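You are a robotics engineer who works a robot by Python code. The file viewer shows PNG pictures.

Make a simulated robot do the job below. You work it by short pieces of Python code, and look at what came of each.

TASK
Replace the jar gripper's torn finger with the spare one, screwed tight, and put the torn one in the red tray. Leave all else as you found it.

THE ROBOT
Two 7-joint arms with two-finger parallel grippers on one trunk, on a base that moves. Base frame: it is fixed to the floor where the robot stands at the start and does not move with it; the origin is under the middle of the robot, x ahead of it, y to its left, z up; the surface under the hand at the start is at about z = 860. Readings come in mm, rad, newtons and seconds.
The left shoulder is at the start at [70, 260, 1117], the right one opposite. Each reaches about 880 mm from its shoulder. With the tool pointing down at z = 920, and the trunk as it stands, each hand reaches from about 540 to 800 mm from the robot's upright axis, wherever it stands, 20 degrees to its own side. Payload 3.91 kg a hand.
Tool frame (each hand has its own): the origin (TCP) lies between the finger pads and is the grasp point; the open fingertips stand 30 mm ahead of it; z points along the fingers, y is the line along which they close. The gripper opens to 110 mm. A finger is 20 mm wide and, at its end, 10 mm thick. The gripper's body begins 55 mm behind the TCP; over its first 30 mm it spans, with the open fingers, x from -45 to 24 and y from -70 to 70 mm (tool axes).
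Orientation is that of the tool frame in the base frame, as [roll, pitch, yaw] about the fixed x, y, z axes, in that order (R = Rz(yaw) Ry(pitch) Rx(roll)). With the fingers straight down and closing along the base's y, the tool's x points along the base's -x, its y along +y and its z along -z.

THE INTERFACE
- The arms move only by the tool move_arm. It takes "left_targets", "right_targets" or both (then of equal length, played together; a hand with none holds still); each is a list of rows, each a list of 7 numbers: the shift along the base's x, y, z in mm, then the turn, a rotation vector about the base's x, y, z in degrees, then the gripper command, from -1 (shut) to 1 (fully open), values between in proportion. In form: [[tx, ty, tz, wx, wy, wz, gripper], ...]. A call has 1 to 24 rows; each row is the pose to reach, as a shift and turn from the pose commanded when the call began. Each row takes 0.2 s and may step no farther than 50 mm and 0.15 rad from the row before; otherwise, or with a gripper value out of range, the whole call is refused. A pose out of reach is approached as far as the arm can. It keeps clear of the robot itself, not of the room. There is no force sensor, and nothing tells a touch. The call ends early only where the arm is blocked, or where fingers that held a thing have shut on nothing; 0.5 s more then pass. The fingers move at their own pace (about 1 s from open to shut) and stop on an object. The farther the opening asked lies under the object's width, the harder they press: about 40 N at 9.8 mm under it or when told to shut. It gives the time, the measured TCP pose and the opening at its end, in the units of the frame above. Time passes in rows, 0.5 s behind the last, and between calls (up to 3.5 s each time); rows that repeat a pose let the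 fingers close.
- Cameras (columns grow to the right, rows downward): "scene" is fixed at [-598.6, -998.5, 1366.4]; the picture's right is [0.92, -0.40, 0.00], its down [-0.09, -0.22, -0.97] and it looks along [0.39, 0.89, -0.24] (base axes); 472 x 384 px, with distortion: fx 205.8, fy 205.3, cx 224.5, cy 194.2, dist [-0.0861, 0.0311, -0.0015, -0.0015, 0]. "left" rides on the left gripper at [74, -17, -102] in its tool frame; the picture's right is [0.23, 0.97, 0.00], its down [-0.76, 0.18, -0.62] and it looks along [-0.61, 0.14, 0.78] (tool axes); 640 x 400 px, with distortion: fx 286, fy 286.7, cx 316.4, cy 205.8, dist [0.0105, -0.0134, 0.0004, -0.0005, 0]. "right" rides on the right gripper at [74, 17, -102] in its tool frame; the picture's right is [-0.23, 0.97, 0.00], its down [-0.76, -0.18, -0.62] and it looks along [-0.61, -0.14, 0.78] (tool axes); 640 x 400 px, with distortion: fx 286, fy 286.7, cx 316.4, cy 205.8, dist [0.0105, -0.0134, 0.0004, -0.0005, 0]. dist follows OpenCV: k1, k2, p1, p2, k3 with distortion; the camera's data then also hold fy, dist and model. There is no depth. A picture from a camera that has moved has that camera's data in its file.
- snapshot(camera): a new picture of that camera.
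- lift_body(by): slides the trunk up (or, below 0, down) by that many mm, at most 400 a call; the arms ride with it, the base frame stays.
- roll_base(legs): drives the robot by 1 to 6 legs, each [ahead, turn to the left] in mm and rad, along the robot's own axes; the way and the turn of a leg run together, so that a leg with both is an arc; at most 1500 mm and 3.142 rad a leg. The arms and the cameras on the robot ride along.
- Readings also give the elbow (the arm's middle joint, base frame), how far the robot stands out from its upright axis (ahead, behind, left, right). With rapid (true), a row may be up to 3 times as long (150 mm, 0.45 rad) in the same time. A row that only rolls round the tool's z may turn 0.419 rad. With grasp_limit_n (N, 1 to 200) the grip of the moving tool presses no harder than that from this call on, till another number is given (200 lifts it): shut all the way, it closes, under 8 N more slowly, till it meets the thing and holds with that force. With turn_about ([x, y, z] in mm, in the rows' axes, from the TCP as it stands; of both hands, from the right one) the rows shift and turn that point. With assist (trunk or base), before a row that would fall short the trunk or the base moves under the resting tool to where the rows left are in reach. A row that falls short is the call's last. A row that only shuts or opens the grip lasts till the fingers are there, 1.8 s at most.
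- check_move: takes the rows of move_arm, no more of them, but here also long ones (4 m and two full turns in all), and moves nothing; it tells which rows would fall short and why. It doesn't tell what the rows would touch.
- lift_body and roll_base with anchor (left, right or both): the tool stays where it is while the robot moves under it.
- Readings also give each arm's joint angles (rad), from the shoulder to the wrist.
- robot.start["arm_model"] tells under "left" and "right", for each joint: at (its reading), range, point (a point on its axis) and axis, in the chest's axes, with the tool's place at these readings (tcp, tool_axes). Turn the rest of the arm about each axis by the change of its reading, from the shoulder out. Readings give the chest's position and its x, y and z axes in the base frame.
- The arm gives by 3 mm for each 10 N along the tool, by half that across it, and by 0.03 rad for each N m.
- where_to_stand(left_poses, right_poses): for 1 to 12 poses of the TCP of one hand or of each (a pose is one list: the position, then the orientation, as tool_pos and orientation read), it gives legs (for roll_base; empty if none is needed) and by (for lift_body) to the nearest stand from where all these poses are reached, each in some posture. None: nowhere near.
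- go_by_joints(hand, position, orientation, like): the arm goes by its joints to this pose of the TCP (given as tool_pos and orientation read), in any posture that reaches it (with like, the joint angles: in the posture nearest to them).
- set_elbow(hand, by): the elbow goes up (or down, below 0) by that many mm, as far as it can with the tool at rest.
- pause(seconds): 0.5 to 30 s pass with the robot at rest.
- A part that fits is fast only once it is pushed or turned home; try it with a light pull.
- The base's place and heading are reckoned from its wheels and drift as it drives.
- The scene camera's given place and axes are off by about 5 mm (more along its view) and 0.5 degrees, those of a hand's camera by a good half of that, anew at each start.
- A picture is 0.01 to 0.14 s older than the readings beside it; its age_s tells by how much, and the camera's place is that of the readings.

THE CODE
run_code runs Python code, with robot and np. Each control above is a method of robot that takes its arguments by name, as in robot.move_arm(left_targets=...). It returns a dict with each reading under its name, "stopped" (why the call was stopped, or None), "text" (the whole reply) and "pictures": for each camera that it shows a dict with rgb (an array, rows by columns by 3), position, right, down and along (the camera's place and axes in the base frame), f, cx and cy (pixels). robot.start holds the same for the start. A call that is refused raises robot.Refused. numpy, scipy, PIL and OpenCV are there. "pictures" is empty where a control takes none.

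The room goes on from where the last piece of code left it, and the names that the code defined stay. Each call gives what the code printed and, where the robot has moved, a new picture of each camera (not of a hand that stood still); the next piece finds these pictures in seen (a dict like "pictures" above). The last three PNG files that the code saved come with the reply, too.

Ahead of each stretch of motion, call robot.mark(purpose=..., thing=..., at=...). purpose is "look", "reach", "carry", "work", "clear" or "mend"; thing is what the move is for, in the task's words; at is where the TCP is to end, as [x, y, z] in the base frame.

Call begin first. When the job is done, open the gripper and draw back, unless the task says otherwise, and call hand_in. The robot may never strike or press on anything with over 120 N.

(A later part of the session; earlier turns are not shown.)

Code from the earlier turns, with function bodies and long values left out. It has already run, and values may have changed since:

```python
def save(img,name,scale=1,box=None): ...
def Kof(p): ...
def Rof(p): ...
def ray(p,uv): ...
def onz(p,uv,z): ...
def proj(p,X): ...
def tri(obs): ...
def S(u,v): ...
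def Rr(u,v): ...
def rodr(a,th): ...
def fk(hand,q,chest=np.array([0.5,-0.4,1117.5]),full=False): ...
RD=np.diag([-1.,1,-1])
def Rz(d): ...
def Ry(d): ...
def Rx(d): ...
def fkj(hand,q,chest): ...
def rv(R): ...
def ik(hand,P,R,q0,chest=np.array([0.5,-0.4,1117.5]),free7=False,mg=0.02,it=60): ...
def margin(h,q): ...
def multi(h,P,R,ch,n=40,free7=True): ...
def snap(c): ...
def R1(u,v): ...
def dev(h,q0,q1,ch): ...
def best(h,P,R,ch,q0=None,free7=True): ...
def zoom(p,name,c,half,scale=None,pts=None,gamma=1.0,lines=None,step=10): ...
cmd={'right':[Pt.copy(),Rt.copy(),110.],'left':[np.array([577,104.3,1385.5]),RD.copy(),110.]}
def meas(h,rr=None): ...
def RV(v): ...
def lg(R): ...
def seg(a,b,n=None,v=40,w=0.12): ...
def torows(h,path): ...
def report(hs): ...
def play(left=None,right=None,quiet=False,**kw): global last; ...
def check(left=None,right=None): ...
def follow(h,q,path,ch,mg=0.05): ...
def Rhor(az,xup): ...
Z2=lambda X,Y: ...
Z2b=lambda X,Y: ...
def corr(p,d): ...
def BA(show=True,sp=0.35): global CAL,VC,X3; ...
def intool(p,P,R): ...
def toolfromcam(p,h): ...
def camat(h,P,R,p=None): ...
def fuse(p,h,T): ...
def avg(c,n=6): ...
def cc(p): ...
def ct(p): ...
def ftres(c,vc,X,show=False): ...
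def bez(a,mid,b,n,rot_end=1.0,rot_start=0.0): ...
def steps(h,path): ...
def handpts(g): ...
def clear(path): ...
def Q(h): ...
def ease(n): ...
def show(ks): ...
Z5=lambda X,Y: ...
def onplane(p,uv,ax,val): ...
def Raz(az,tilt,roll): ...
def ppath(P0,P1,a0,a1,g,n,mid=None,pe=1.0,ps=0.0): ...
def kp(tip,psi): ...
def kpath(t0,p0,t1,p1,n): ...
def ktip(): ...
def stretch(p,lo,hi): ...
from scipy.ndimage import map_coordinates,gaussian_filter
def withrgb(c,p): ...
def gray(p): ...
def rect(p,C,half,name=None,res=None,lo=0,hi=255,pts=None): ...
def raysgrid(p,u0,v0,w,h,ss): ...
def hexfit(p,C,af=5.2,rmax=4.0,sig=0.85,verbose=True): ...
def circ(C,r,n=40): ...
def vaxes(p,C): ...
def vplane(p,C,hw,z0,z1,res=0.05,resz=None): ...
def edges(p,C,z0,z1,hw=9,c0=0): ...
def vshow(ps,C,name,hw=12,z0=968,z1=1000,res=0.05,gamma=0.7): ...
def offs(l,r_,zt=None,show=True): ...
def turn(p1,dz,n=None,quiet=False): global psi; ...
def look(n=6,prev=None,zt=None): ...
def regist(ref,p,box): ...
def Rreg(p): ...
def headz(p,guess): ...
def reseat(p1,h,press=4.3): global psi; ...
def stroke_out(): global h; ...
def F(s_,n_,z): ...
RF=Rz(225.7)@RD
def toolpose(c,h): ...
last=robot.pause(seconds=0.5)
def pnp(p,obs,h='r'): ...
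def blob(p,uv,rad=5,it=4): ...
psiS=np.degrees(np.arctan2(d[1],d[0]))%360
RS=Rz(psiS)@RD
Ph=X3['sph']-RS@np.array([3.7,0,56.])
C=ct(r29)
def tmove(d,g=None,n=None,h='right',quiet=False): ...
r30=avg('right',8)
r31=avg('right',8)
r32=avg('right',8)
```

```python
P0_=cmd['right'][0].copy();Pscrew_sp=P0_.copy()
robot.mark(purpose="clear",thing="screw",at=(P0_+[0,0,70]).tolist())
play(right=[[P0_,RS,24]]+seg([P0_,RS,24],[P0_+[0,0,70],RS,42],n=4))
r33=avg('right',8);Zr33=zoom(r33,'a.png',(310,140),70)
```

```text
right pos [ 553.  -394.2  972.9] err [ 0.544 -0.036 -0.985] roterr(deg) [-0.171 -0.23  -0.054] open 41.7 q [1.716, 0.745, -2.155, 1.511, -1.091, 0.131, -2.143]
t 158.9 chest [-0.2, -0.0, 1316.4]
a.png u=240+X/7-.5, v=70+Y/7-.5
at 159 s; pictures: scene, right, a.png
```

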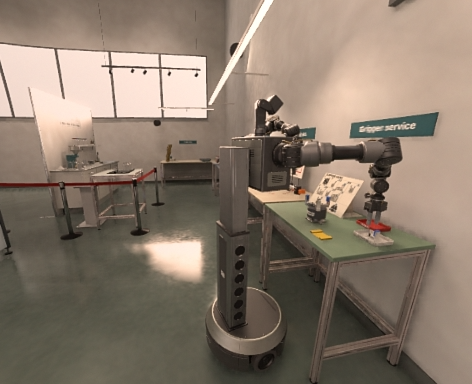

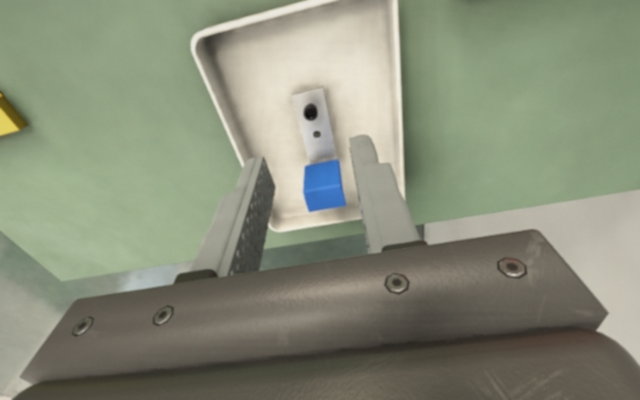

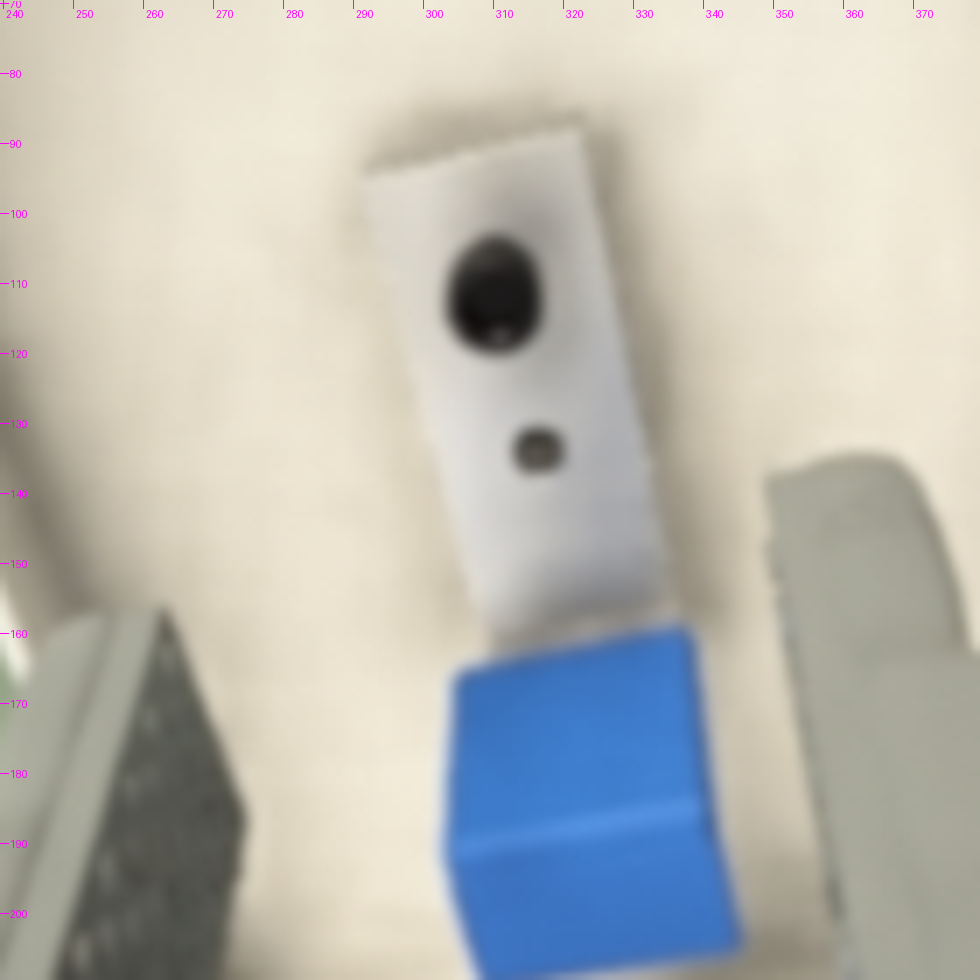

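```python
PU=F(43,-0.3,1021)
pr=bez(cmd['right'],[cmd['right'][0]+[-10,20,120],(470,-190,1150),PU+[0,0,170]],[PU+[0,0,42],RF,42],15)
pr+=seg(pr[-1],[PU,RF,42],n=4);print(steps('right',pr),[p[0].round() for p in pr[9:]])
if 'every row' in check(right=pr):
    robot.mark(purpose="reach",thing="torn finger",at=PU.tolist())
    play(right=pr)
    r34=avg('right',8);Zr34=zoom(r34,'a.png',(305,130),100)
```

```text
(np.float64(38.5), np.float64(0.042)) [array([ 455., -160., 1141.]), array([ 447., -142., 1135.]), array([ 441., -129., 1124.]), array([ 437., -121., 1107.]), array([ 435., -117., 1086.]), array([ 435., -115., 1063.]), array([ 435., -115., 1054.]), array([ 435., -115., 1042.]), array([ 435., -115., 1030.]), array([ 435., -115., 1021.])]
every row is in reach
right pos [ 435.  -115.1 1020.3] err [ 0.047  0.265 -0.7  ] roterr(deg) [-0.226 -0.067 -0.035] open 41.7 q [1.792, 0.253, -2.014, 2.042, -1.136, 0.023, -0.623]
t 163.1 chest [-0.0, 0.2, 1317.1]
a.png u=205+X/5-.5, v=30+Y/5-.5
at 163 s; pictures: scene, right, a.png
```

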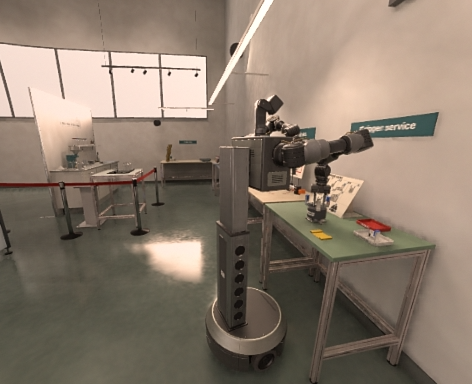

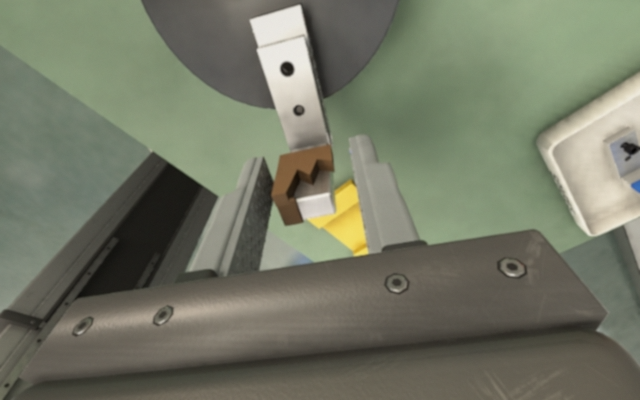

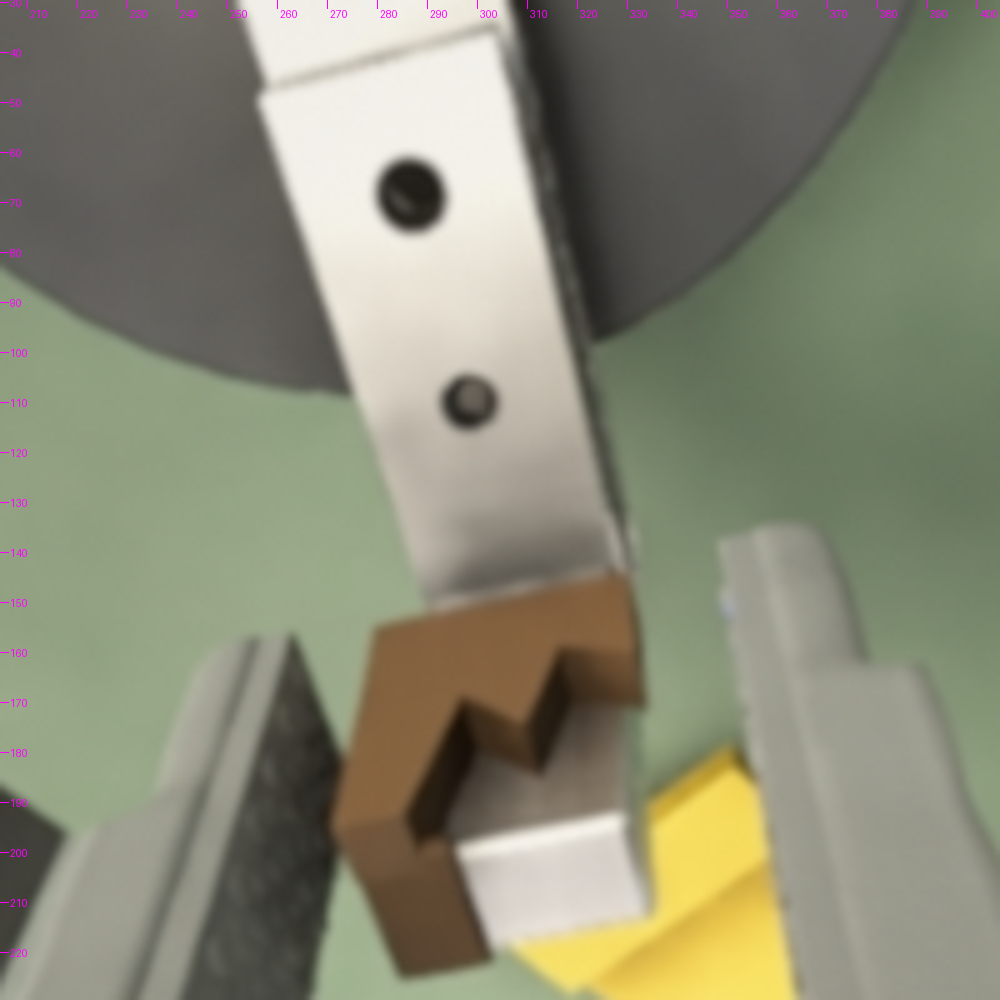

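```python
C=ct(r34)
a,b=onplane(C,Zr34(375,628),0,7.5),onplane(C,Zr34(630,573),0,7.5);print(a,b,onz(C,Zr34(411,194),46),onz(C,Zr34(469,402),46))
dy=float(np.clip((a[1]+b[1])/2,-1.5,1.5));PU=PU+RF@np.array([0,dy,0])
play(right=[[PU,RF,42],[PU,RF,0]])
r35=avg('right',6)
if 20<last['right_opening']<27:
    robot.mark(purpose="carry",thing="torn finger",at=(PU+[0,0,12]).tolist())
    play(right=[[PU+[0,0,z],RF,0] for z in (2,4,6.5,9,12)])
r36=avg('right',6);Zr35=zoom(r35,'a.png',(305,100),100);Zr36=zoom(r36,'b.png',(305,100),100)
```

```text
[  7.5   -13.958  30.11 ] [ 7.5   12.49  30.312] [42.481 -0.889 46.   ] [22.24  -0.832 46.   ]
right pos [ 434.5 -113.9 1020.6] err [ 0.072  0.953 -0.4  ] roterr(deg) [-0.267 -0.027 -0.035] open 25.1 q [1.792, 0.25, -2.012, 2.046, -1.138, 0.021, -0.616]
t 164.8 chest [0.2, -0.0, 1317.1]
right pos [ 434.7 -114.2 1033.7] err [0.272 0.653 0.7  ] roterr(deg) [-0.146  0.015 -0.035] open 25.1 q [1.817, 0.257, -1.997, 2.056, -1.147, 0.049, -0.611]
t 167.0 chest [-0.0, 0.1, 1317.1]
a.png u=205+X/5-.5, v=0+Y/5-.5
b.png u=205+X/5-.5, v=0+Y/5-.5
at 167 s; pictures: scene, right, a.png, b.png
```

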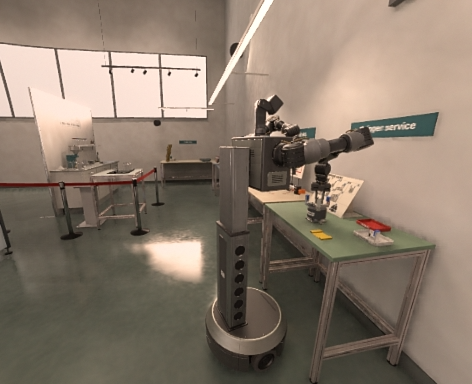

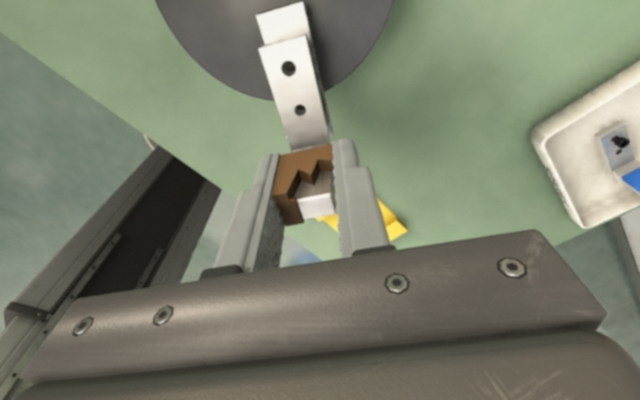

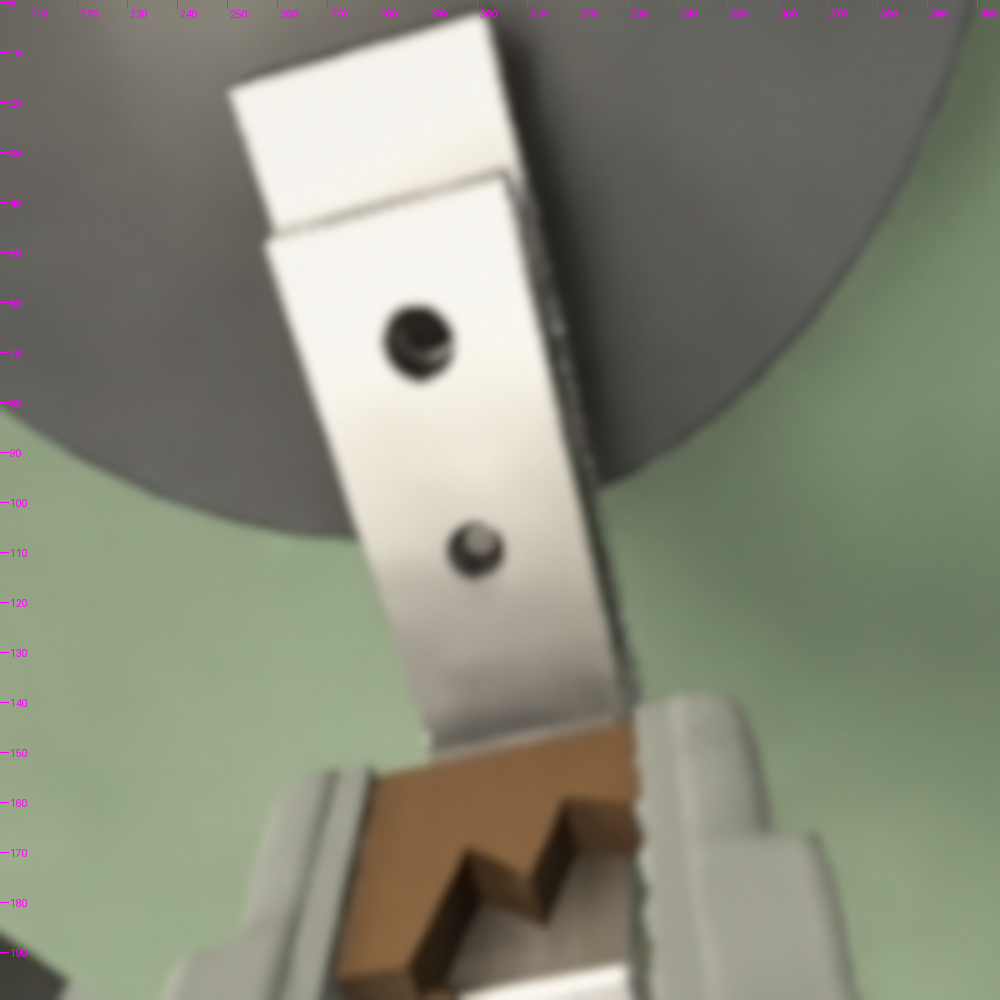

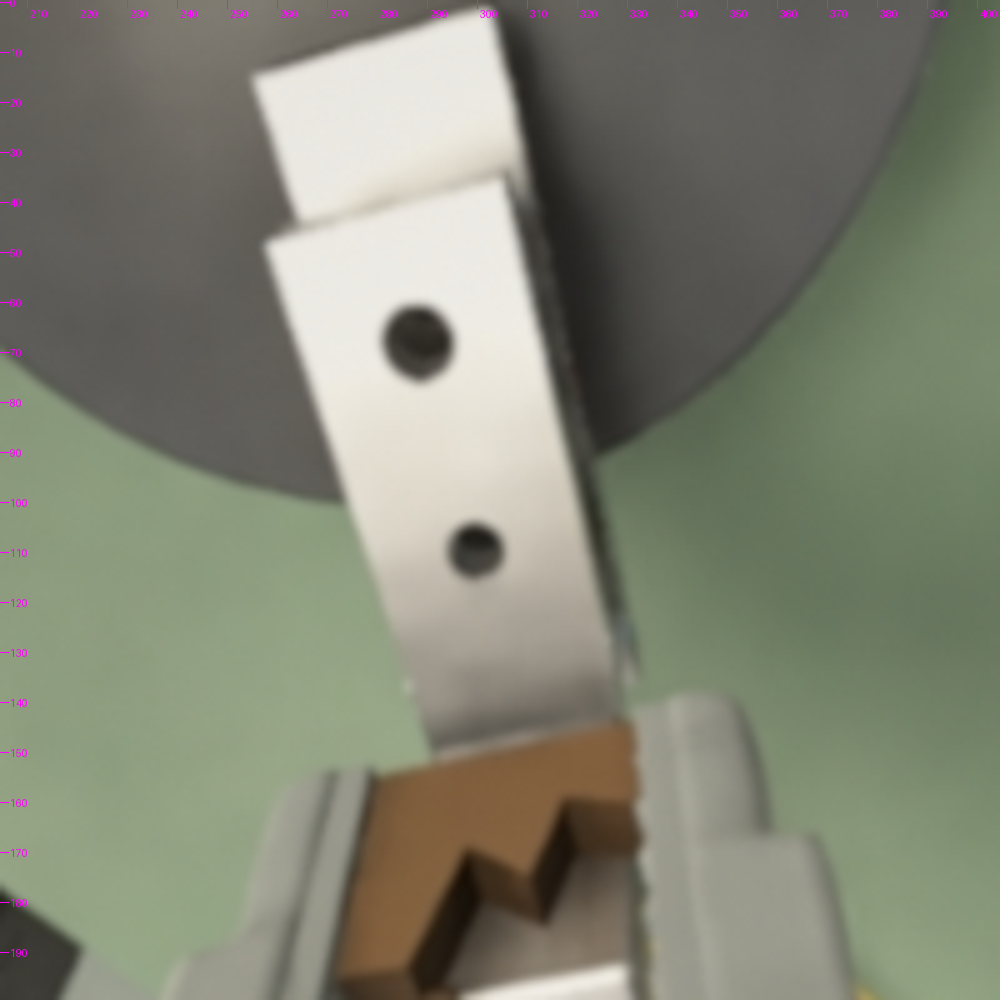

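```python
PR=np.array([697,-330,955.]);RR=Rz(256)@RD
pr=bez(cmd['right'],[PU+[0,-20,110],(620,-300,1100)],[PR,RR,0],15);print(steps('right',pr),[p[0].round() for p in pr[:7]])
check(right=pr+[[PR-[0,0,20],RR,0],[PR-[0,0,36],RR,0]])
if 'every row' in check(right=pr):
    robot.mark(purpose="carry",thing="torn finger to the red tray",at=(PR-[0,0,36]).tolist())
    play(right=pr)
    r37=avg('right',6);l37=avg('left',10);zoom(l37,'a.png',(245,205),40)
```

```text
(np.float64(35.9), np.float64(0.041)) [array([ 436., -119., 1047.]), array([ 441., -126., 1060.]), array([ 449., -136., 1072.]), array([ 462., -150., 1081.]), array([ 479., -167., 1087.]), array([ 500., -187., 1090.]), array([ 524., -208., 1088.])]
every row is in reach
every row is in reach
right pos [ 696.4 -330.2  954. ] err [-0.6 -0.2 -1. ] roterr(deg) [ 0.047 -0.047 -0.026] open 25.1 q [1.506, 0.145, -2.457, 0.429, -1.019, 0.752, -2.36]
t 170.5 chest [0.9, 0.1, 1316.4]
a.png u=205+X/12-.5, v=165+Y/12-.5
at 170 s; pictures: scene, right, a.png
```

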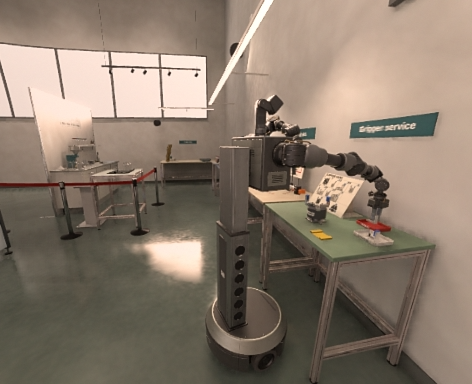

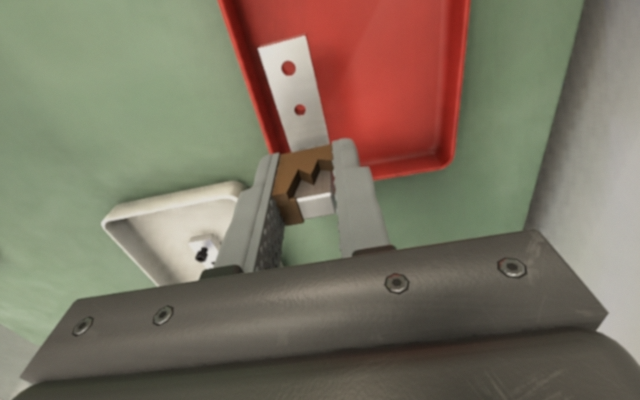

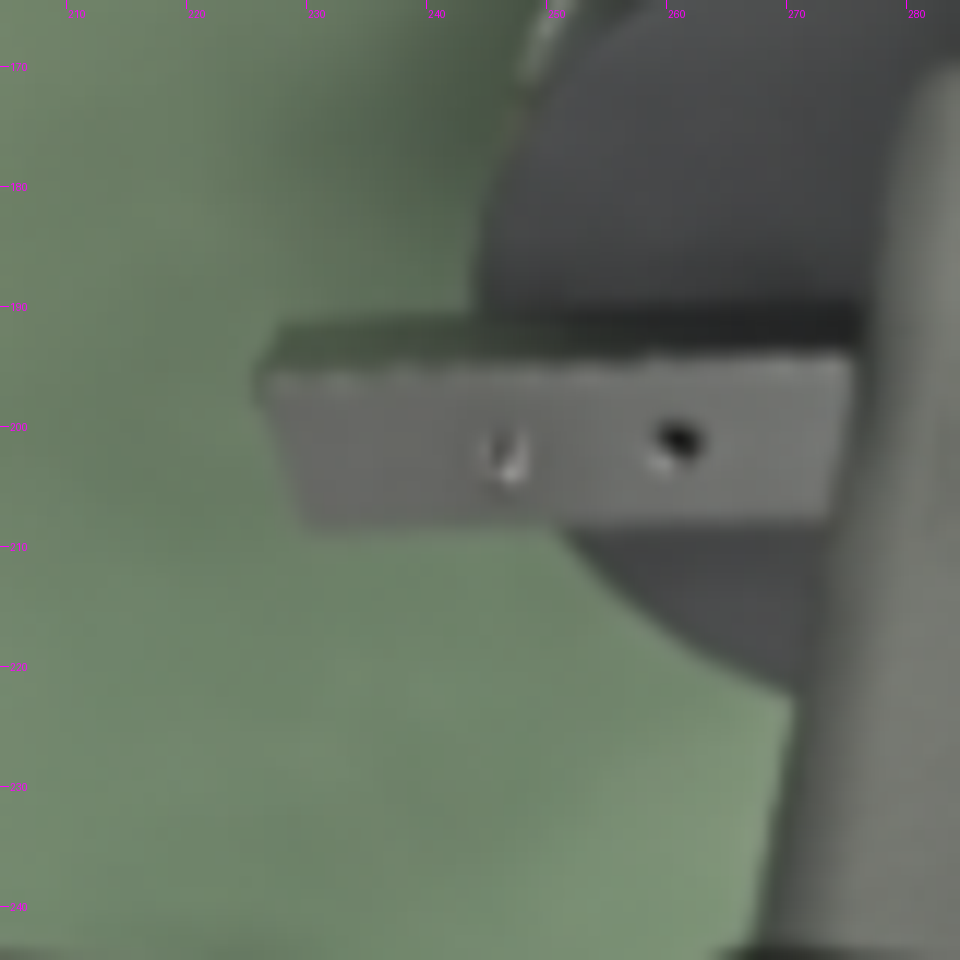

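```python
print([onz(ct(r37),uv,954-882).round(1) for uv in [(229,0),(275,135),(400,170),(450,160)]])
PRd=PR-[0,0,36.5]
if 'every row' in check(right=seg(cmd['right'],[PRd,RR,0],n=4)):
    ok=play(right=seg(cmd['right'],[PRd,RR,0],n=4))
    r38=avg('right',4);zoom(r38,'a.png',(305,120),120)
```

```text
[array([ 73.2, -23.2,  72. ]), array([  1.2, -23.6,  72. ]), array([-43.3,  53.1,  72. ]), array([-43. ,  86.5,  72. ])]
every row is in reach
right pos [ 694.8 -328.9  919.3] err [-2.2  1.1  0.8] roterr(deg) [ 0.047 -0.047 -0.14 ] open 25.1 q [1.457, 0.136, -2.569, 0.443, -0.845, 0.796, -2.208]
t 171.8 chest [-0.1, 0.3, 1316.4]
a.png u=185+X/4-.5, v=0+Y/4-.5
at 172 s; pictures: scene, right, a.png
```

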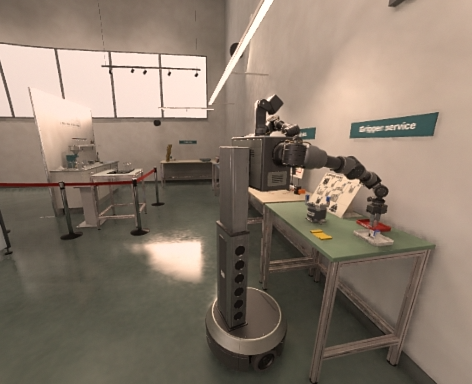

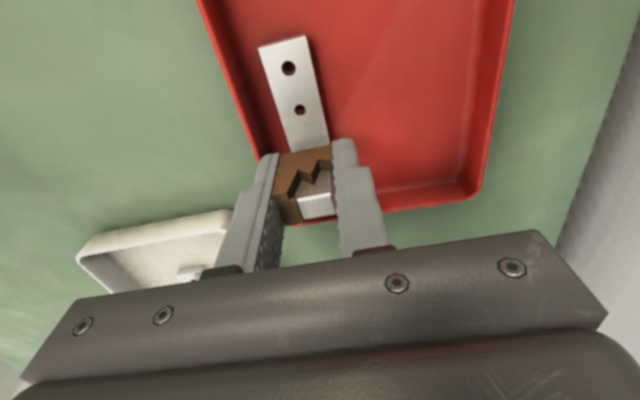

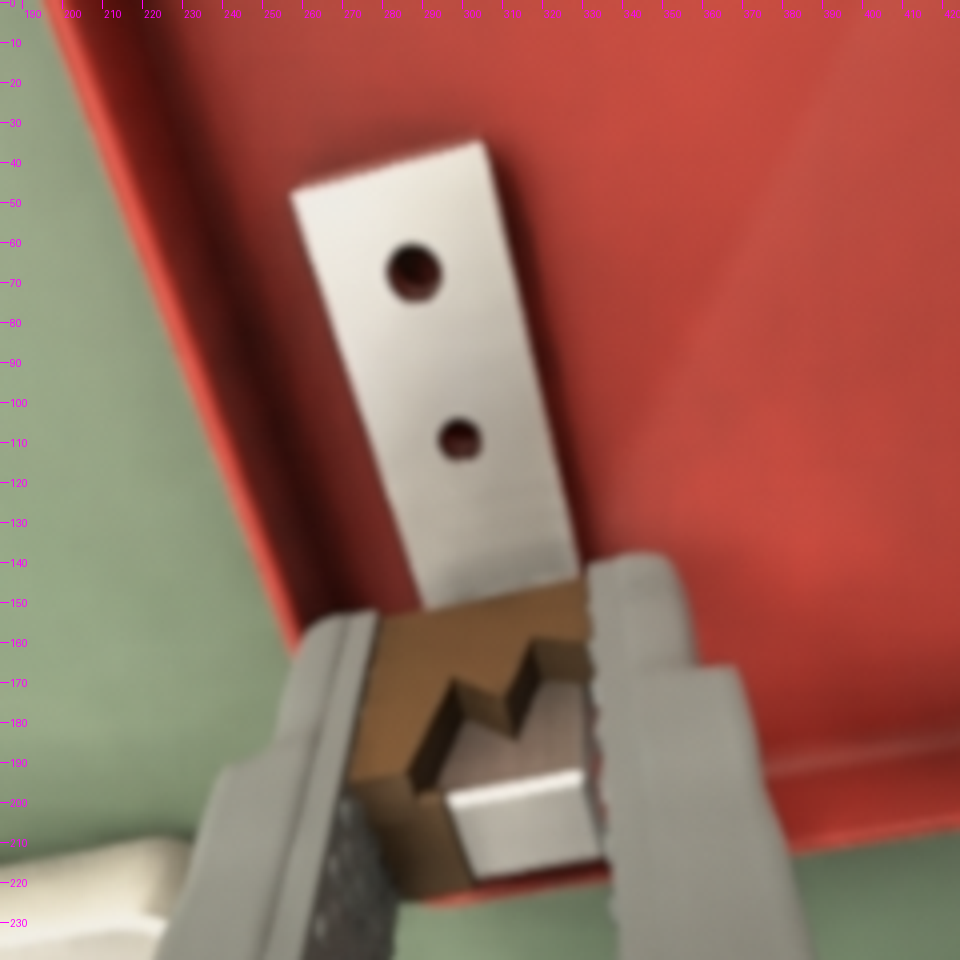

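```python
print([onz(ct(r38),uv,919-882).round(1) for uv in [(203,0),(259,148)]])
robot.mark(purpose="clear",thing="torn finger",at=(PRd+[0,0,50]).tolist())
play(right=[[PRd,RR,36]]+seg([PRd,RR,36],[PRd+[-1,0,48],RR,40],n=3))
r39=avg('right',3);save(r39['rgb'],'b.png',1.5)
c33=cc(r33);pp=onz(c33,Zr33(539,451),872.5);cs=[onz(c33,Zr33(*a),872.5) for a in [(360,179),(580,128)]];print(pp,cs)
d=pp-(cs[0]+cs[1])/2;print(np.degrees(np.arctan2(d[1],d[0]))%360,r33['T'][0]-r33['cmd'][0])
dS=np.array([np.cos(np.radians(psiS)),np.sin(np.radians(psiS)),0])
PG=Pscrew_sp+dS*(42.5-3.5);PG[2]=918.5;print(PG,pp+dS*22.3)
pr=bez(cmd['right'],[cmd['right'][0]+[-20,-10,40],PG+[0,0,110]],[PG+[0,0,42],RS,42],9);pr+=seg(pr[-1],[PG,RS,42],n=4);print(steps('right',pr))
if 'every row' in check(right=pr):
    robot.mark(purpose="reach",thing="spare finger",at=PG.tolist())
    play(right=pr)
    r40=avg('right',8);Zr40=zoom(r40,'a.png',(305,130),100)
```

```text
[array([ 75.2, -24.1,  37. ]), array([ 10.5, -25. ,  37. ])]
right pos [ 694.9 -330.8  966.6] err [-1.1 -0.8  0.1] roterr(deg) [ 0.158 -0.075 -0.14 ] open 40.2 q [1.566, 0.182, -2.464, 0.555, -0.983, 0.723, -2.292]
t 173.3 chest [0.0, 0.3, 1316.0]
[ 549.088 -410.188  872.5  ] [array([ 545.979, -377.169,  872.5  ]), array([ 567.281, -382.407,  872.5  ])]
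256.0667938204799 [ 0.576  0.263 -1.026]
[ 543.608 -432.147  918.5  ] [ 544.029 -431.906  872.5  ]
(np.float64(32.9), np.float64(0.002))
every row is in reach
right pos [ 542.3 -432.2  916.4] err [-1.308 -0.053 -2.1  ] roterr(deg) [ 0.048 -0.046  0.003] open 43.1 q [1.581, 0.789, -2.15, 1.408, -1.005, 0.094, -2.269]
t 176.2 chest [1.0, 0.6, 1319.0]
a.png u=205+X/5-.5, v=30+Y/5-.5
at 176 s; pictures: scene, right, b.png, a.png
```

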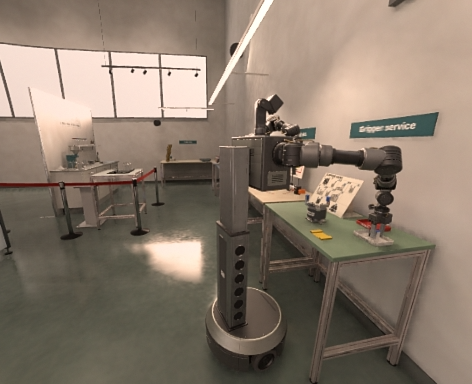

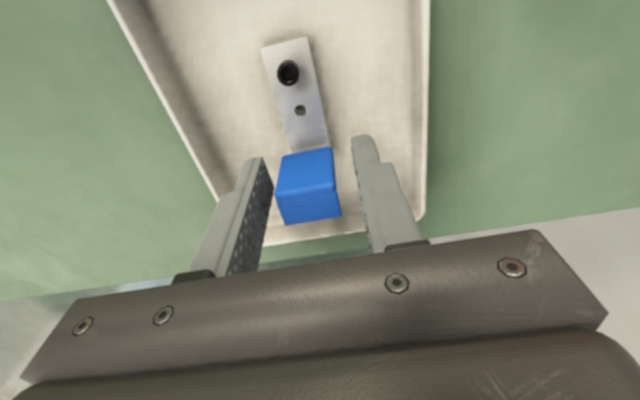

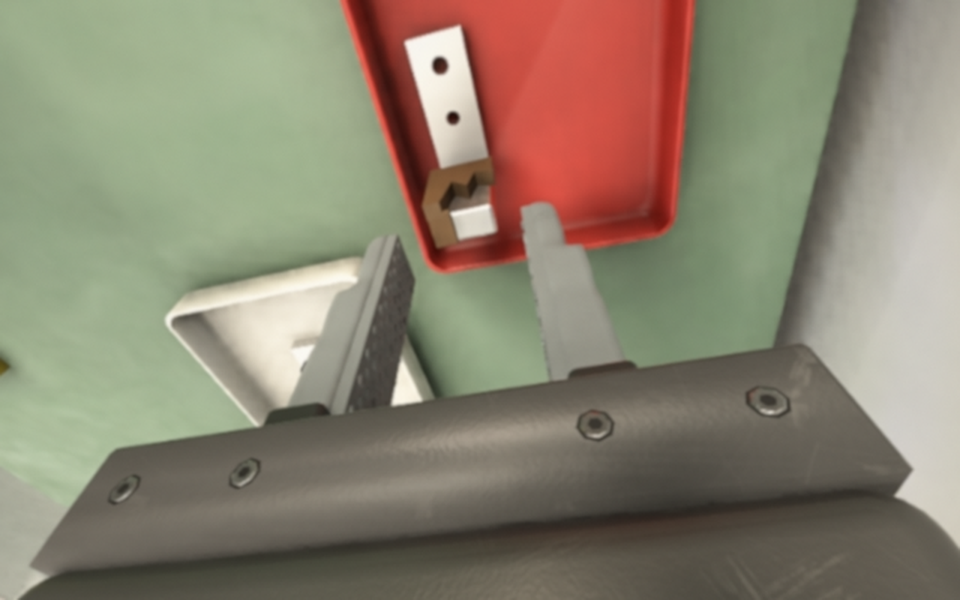

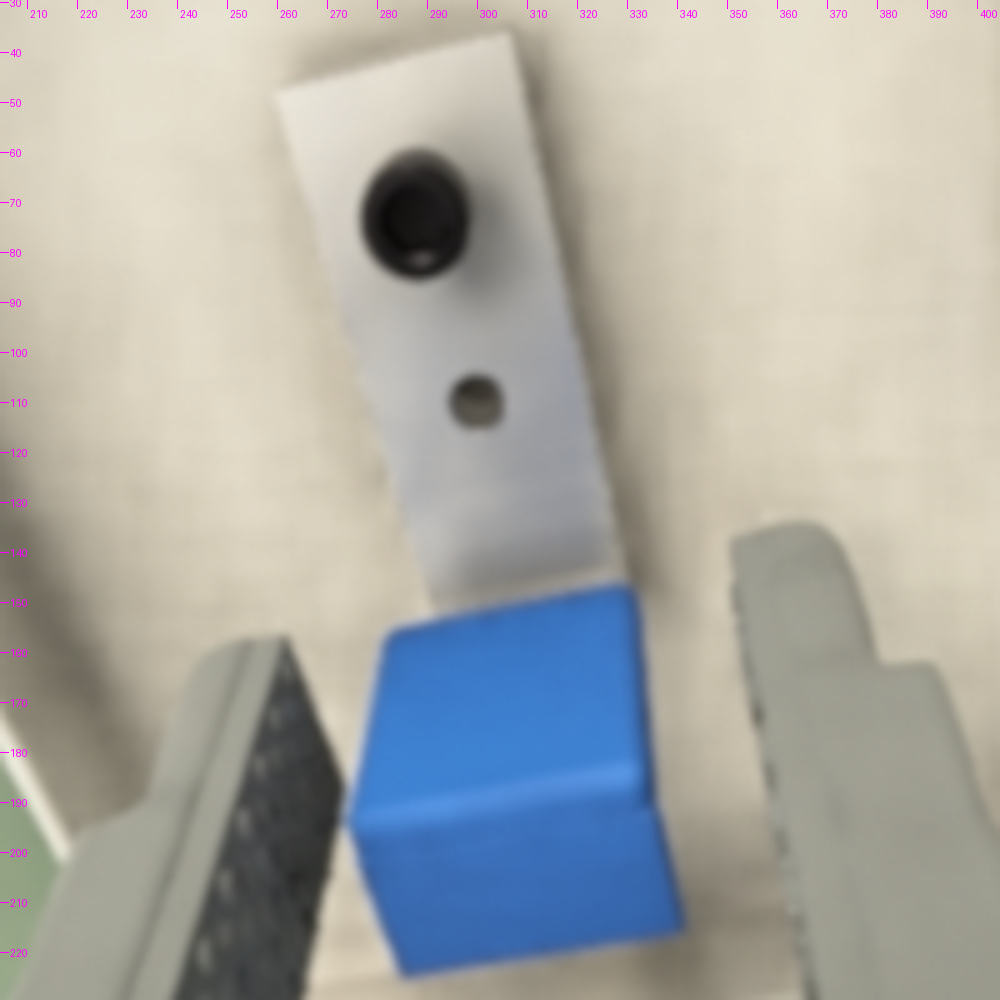

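```python
play(right=[[PG,RS,0]])
r41=avg('right',6)
if 20<last['right_opening']<27:
    robot.mark(purpose="carry",thing="spare finger",at=(PG+[0,0,14]).tolist())
    play(right=[[PG+[0,0,z],RS,0] for z in (2.5,6,10,14)])
r42=avg('right',8);Zr41=zoom(r41,'a.png',(305,130),100);Zr42=zoom(r42,'b.png',(305,130),100)
```

```text
right pos [ 544.3 -432.3  916.4] err [ 0.692 -0.153 -2.1  ] roterr(deg) [ 0.048 -0.046  0.003] open 25.4 q [1.581, 0.787, -2.149, 1.405, -1.005, 0.096, -2.269]
t 176.9 chest [0.9, 0.6, 1319.0]
right pos [ 544.  -431.6  931.8] err [ 0.392  0.547 -0.7  ] roterr(deg) [ 0.048 -0.046  0.003] open 25.4 q [1.613, 0.799, -2.143, 1.429, -1.033, 0.101, -2.264]
t 178.3 chest [1.0, 0.5, 1319.0]
a.png u=205+X/5-.5, v=30+Y/5-.5
b.png u=205+X/5-.5, v=30+Y/5-.5
at 178 s; pictures: scene, right, a.png, b.png
```

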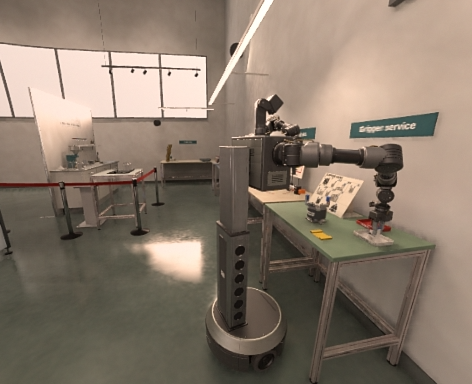

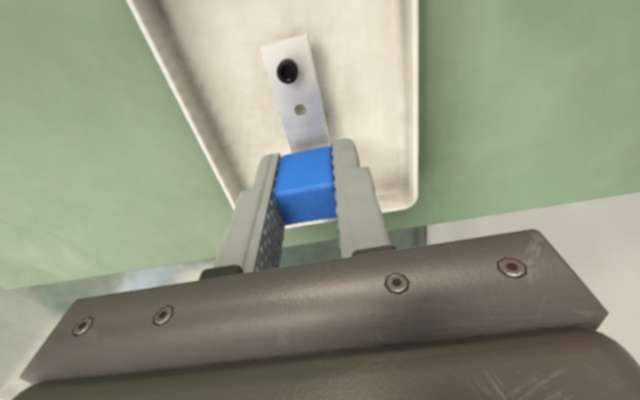

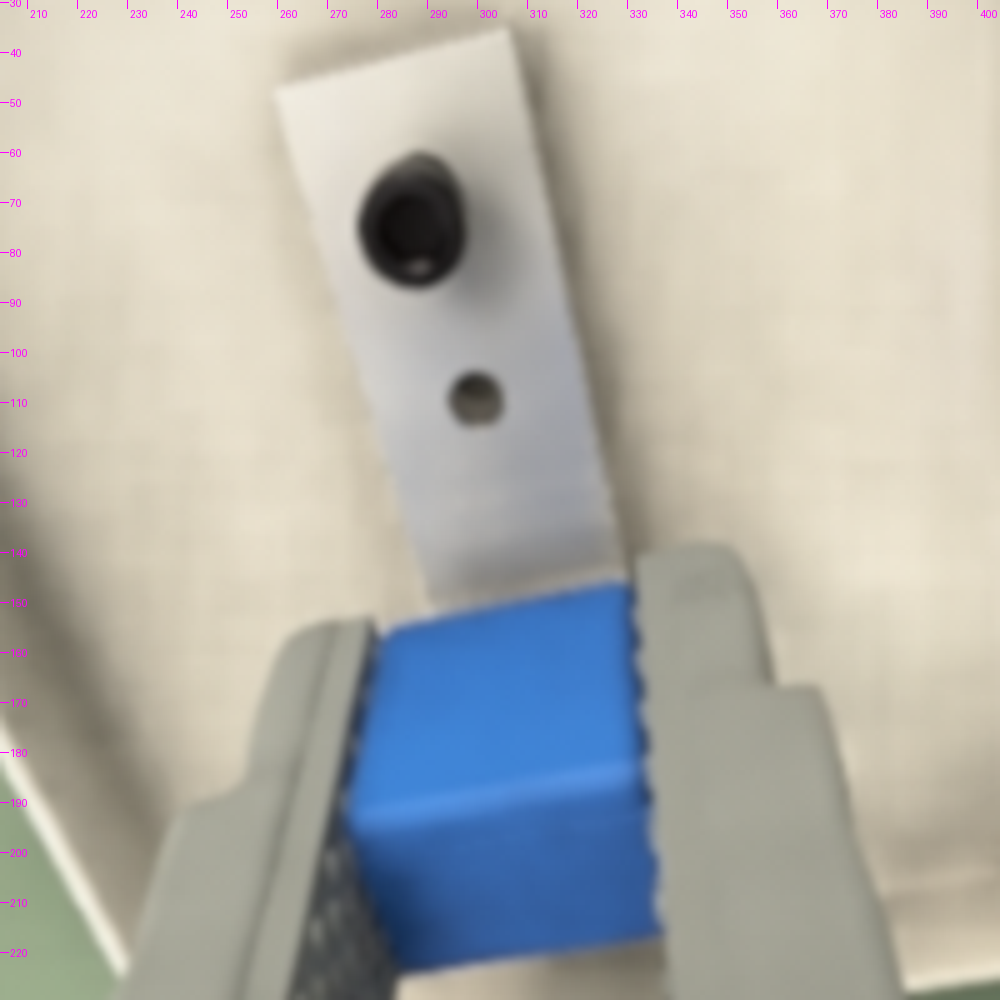

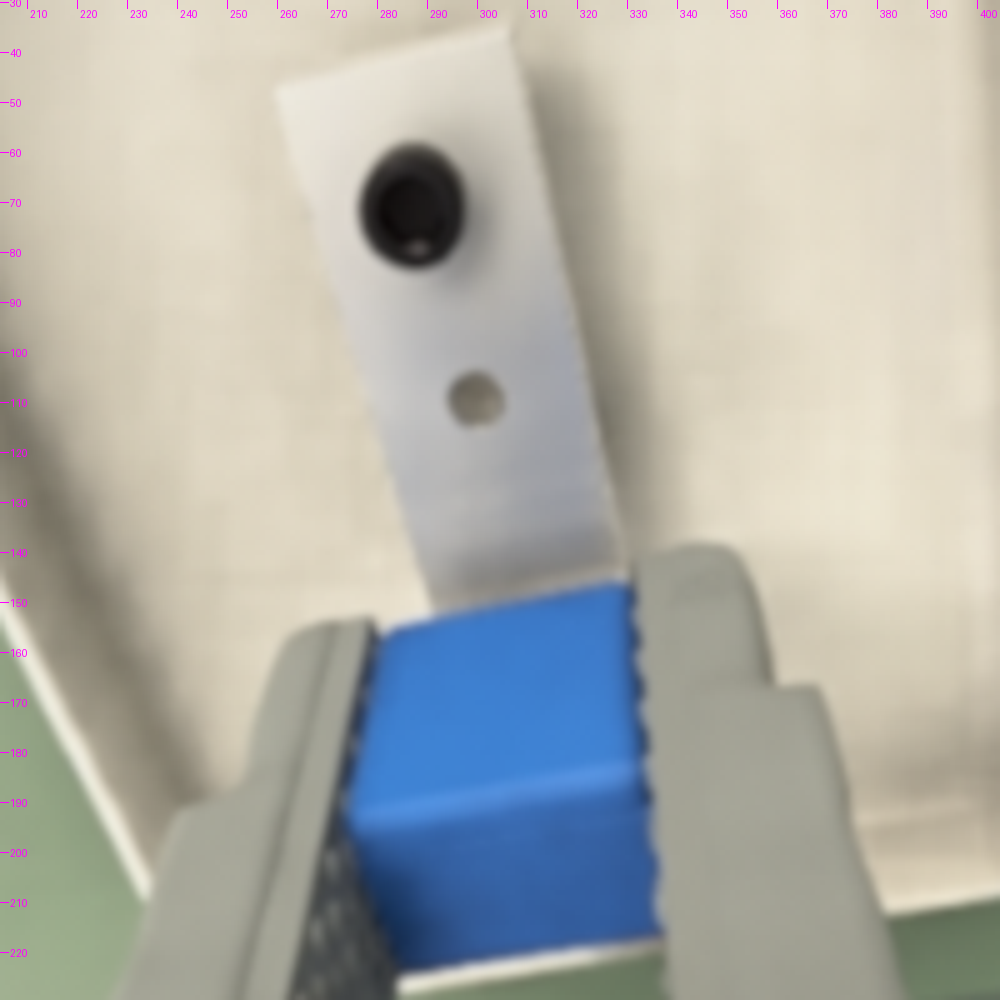

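```python
PM=PU+RF@np.array([0.3,0.4,0])
pr=bez(cmd['right'],[PG+[0,10,150],(450,-200,1130),PM+[0,0,120]],[PM+[0,0,30],RF,0],17);pr+=seg(pr[-1],[PM+[0,0,12],RF,0],n=3);print(steps('right',pr),[p[0].round() for p in pr[9:]])
if 'every row' in check(right=pr):
    robot.mark(purpose="carry",thing="spare finger to the jar gripper",at=PM.tolist())
    play(right=pr)
    r43=avg('right',8);l43=avg('left',8);Zr43=zoom(r43,'a.png',(305,100),100);zoom(l43,'b.png',(245,205),40)
    print(regist(r36,r43,(245,0,315,24)),regist(r36,r43,(150,0,245,95)),regist(r36,r43,(335,0,400,90)))
```

```text
(np.float64(37.9), np.float64(0.037)) [array([ 459., -199., 1109.]), array([ 451., -174., 1110.]), array([ 445., -154., 1107.]), array([ 441., -138., 1101.]), array([ 438., -127., 1092.]), array([ 436., -120., 1080.]), array([ 435., -116., 1066.]), array([ 435., -115., 1051.]), array([ 435., -115., 1045.]), array([ 435., -115., 1039.]), array([ 435., -115., 1033.])]
every row is in reach
right pos [ 434.8 -115.  1034.3] err [-0.124 -0.083  1.3  ] roterr(deg) [ 0.147 -0.096  0.022] open 25.4 q [1.805, 0.265, -1.977, 2.058, -1.162, 0.044, -0.614]
t 182.8 chest [0.3, -0.3, 1317.3]
a.png u=205+X/5-.5, v=0+Y/5-.5
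b.png u=205+X/12-.5, v=165+Y/12-.5
[1.646 0.408] [1.907 0.723] [1.115 0.913]
at 183 s; pictures: scene, right, a.png, b.png
```

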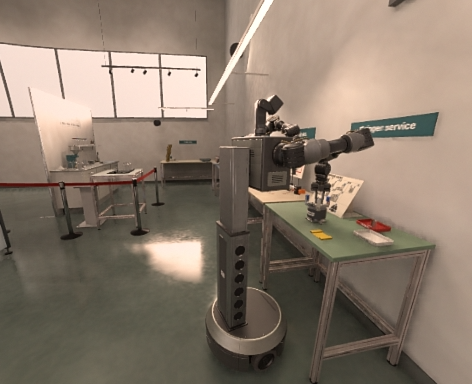

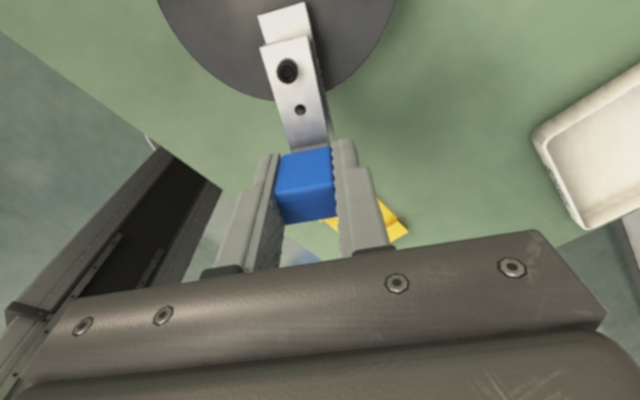

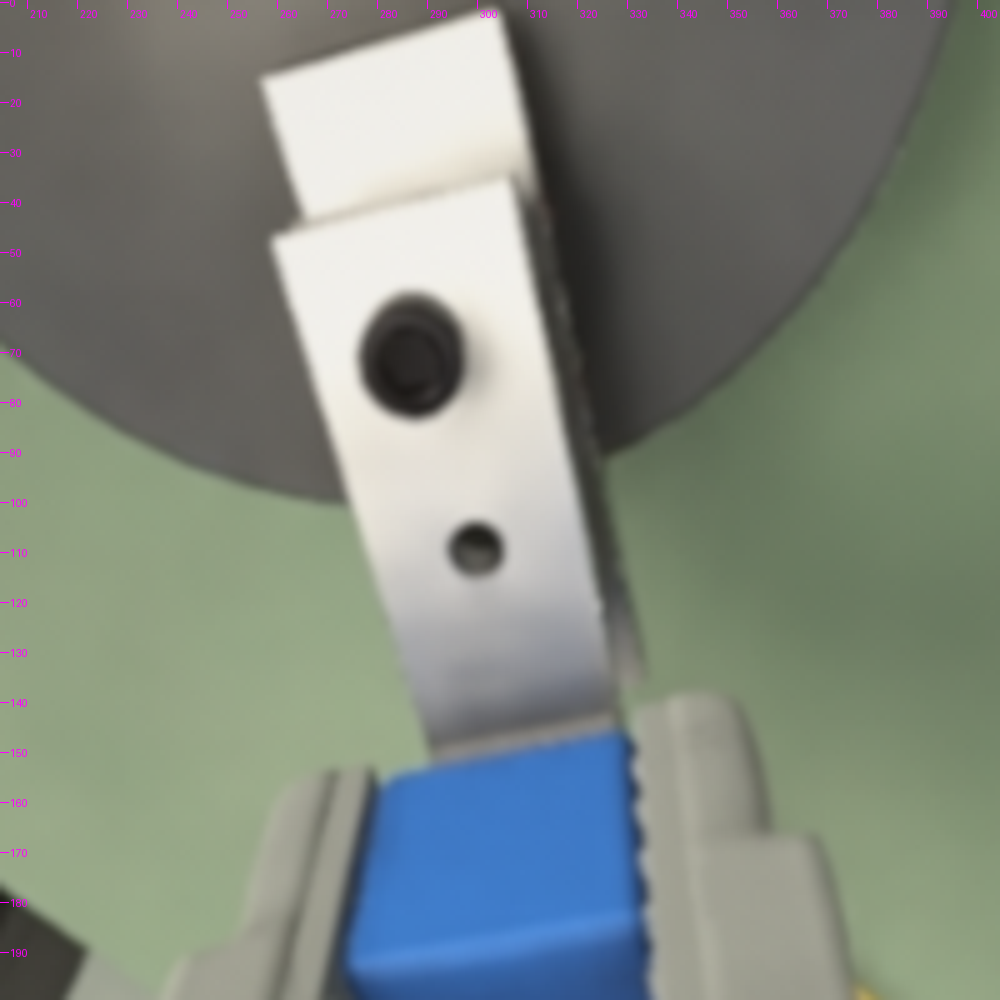

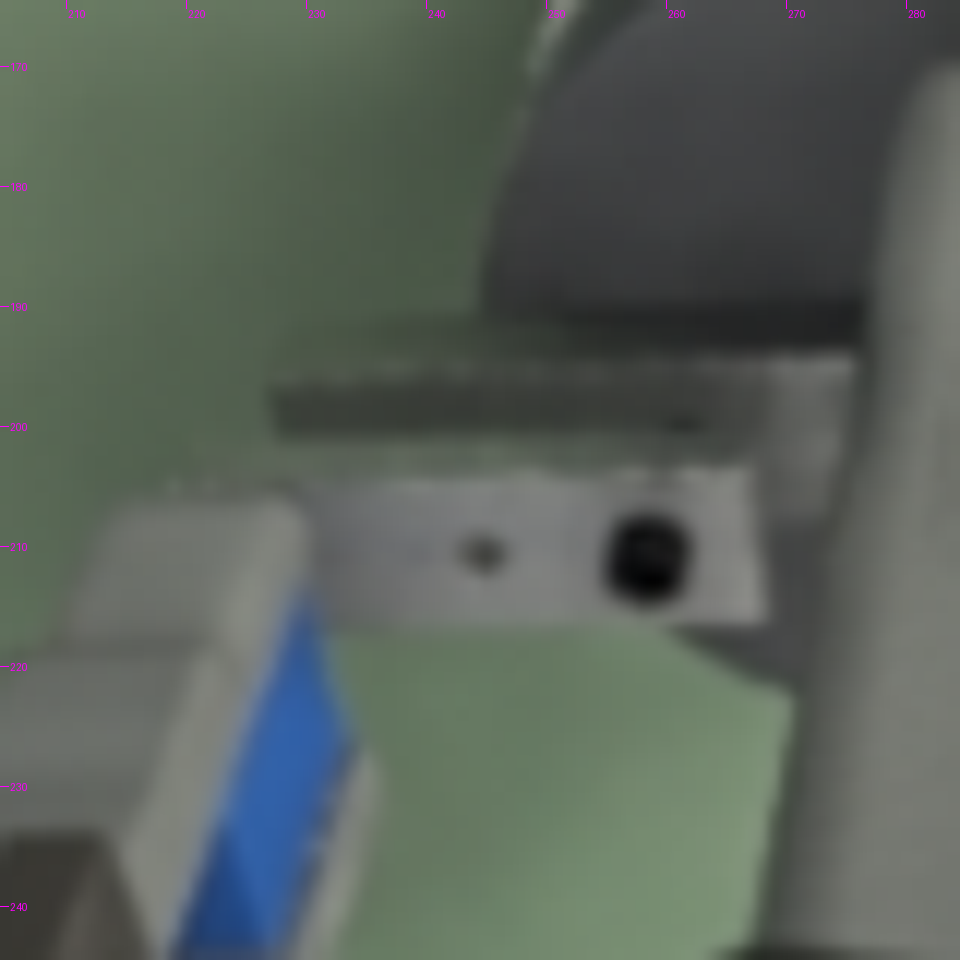

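```python
def edgefit(p,a,b,w=4,n=25):
    a,b=np.array(a,float),np.array(b,float);t=(b-a)/np.linalg.norm(b-a);nn=np.array([-t[1],t[0]]);g=(gray(p)/255)**2.2;o=np.arange(-w,w+.01,.1);out=[]
    for f in np.linspace(0,1,n):
        c=a+(b-a)*f;uv=c+o[:,None]*nn;pr_=map_coordinates(g,[uv[:,1],uv[:,0]],order=3,mode='nearest');d=np.abs(np.gradient(pr_));j=d.argmax();m=np.abs(o-o[j])<1.8;out.append(c+nn*(o[m]*d[m]**2).sum()/(d[m]**2).sum())
    return np.array(out)
def jawpose(p,zj,A,B,A2,B2):
    C=ct(p);A,B,A2,B2=map(np.array,(A,B,A2,B2));f=lambda a,b,lo,hi:np.array([onz(C,uv,zj) for uv in edgefit(p,a+(b-a)*lo,a+(b-a)*hi,3)])
    e=f(A,B,.12,.75);l=f(A,A2,.2,.8);r_=f(B,B2,.2,.7);k=np.polyfit(e[:,1],e[:,0],1)
    return np.array([k[1],(l[:,1].mean()+r_[:,1].mean())/2,r_[:,1].mean()-l[:,1].mean(),np.degrees(k[0])])
Z=Zr43
print('jaw r34',jawpose(r34,54,(249,18.5),(301,3.5),(257,45),(307,32)))
print('jaw r35',jawpose(r35,54,Z(226,91),Z(487,10),Z(272,225),Z(520,160)))
print('jaw r36',jawpose(r36,66,Z(249,76),Z(494,3),Z(298,215),Z(526,160)))
print('jaw r43',jawpose(r43,66,Z(257,79),Z(502,5),Z(304,212),Z(534,160)))
def footpose(p,zf,A,B,A2,B2):
    C=ct(p);A,B,A2,B2=map(np.array,(A,B,A2,B2));f=lambda a,b,lo,hi:np.array([onz(C,uv,zf) for uv in edgefit(p,a+(b-a)*lo,a+(b-a)*hi,2.5)])
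    l=f(A,A2,.06,.5);r_=f(B,B2,.06,.5);kl,kr=np.polyfit(l[:,0],l[:,1],1),np.polyfit(r_[:,0],r_[:,1],1);k=(kl+kr)/2
    return np.array([np.polyval(k,42.5),np.polyval(kr-kl,42.5),np.degrees(k[0])]),onz(C,blob(p,(299.5,109.5),7,2),zf)
print('foot r34',footpose(r34,46,Zr34(254,95),Zr34(497,28),Zr34(425,600),Zr34(613,565)))
print('foot r35',footpose(r35,46,Z(261,242),Z(505,173),Z(432,750),Z(620,715)))
print('foot r43',footpose(r43,46,Z(268,238),Z(512,173),Z(432,750),Z(620,715)))
```

```text
jaw r34 [64.426 -0.766 23.694  0.292]
jaw r35 [64.895  0.086 23.64   0.364]
jaw r36 [64.796  0.132 23.628  0.501]
jaw r43 [64.417  0.821 23.654  0.479]
foot r34 (array([-0.86 , 22.084, -0.229]), array([22.15 , -0.821, 46.   ]))
foot r35 (array([-0.115, 22.159, -0.135]), array([22.125, -0.21 , 46.   ]))
foot r43 (array([ 0.3  , 22.056,  0.765]), array([22.34 , -0.014, 46.   ]))
at 183 s; pictures: none, as the robot has not moved
```

```python
P,R,_=cmd['right'];RM=R@Rz(-1.0);PM=P+R@np.array([22.25,0.95,0])-RM@np.array([22.34,-0.01,0]);PM[2]=1021
play(right=[[PM+[0,0,11],RM,0],[PM+[0,0,8.5],RM,0]])
r44=avg('right',8)
print('jaw',jawpose(r44,62.5,Z(241,80),Z(490,3),Z(290,215),Z(524,160)),'foot',footpose(r44,46,Z(268,238),Z(512,173),Z(432,750),Z(620,715)))
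zoom(r44,'a.png',(295,65),65)
```

```text
right pos [ 435.1 -116.2 1030.2] err [-0.73  -0.278  0.7  ] roterr(deg) [ 0.018 -0.064 -0.061] open 25.4 q [1.798, 0.265, -1.983, 2.051, -1.161, 0.037, -0.639]
t 183.5 chest [0.2, -0.4, 1317.3]
jaw [64.357  0.468 23.533 -0.086] foot (array([ 0.303, 22.052,  0.759]), array([22.383, -0.005, 46.   ]))
a.png u=230+X/7-.5, v=0+Y/7-.5
at 184 s; pictures: scene, right, a.png
```

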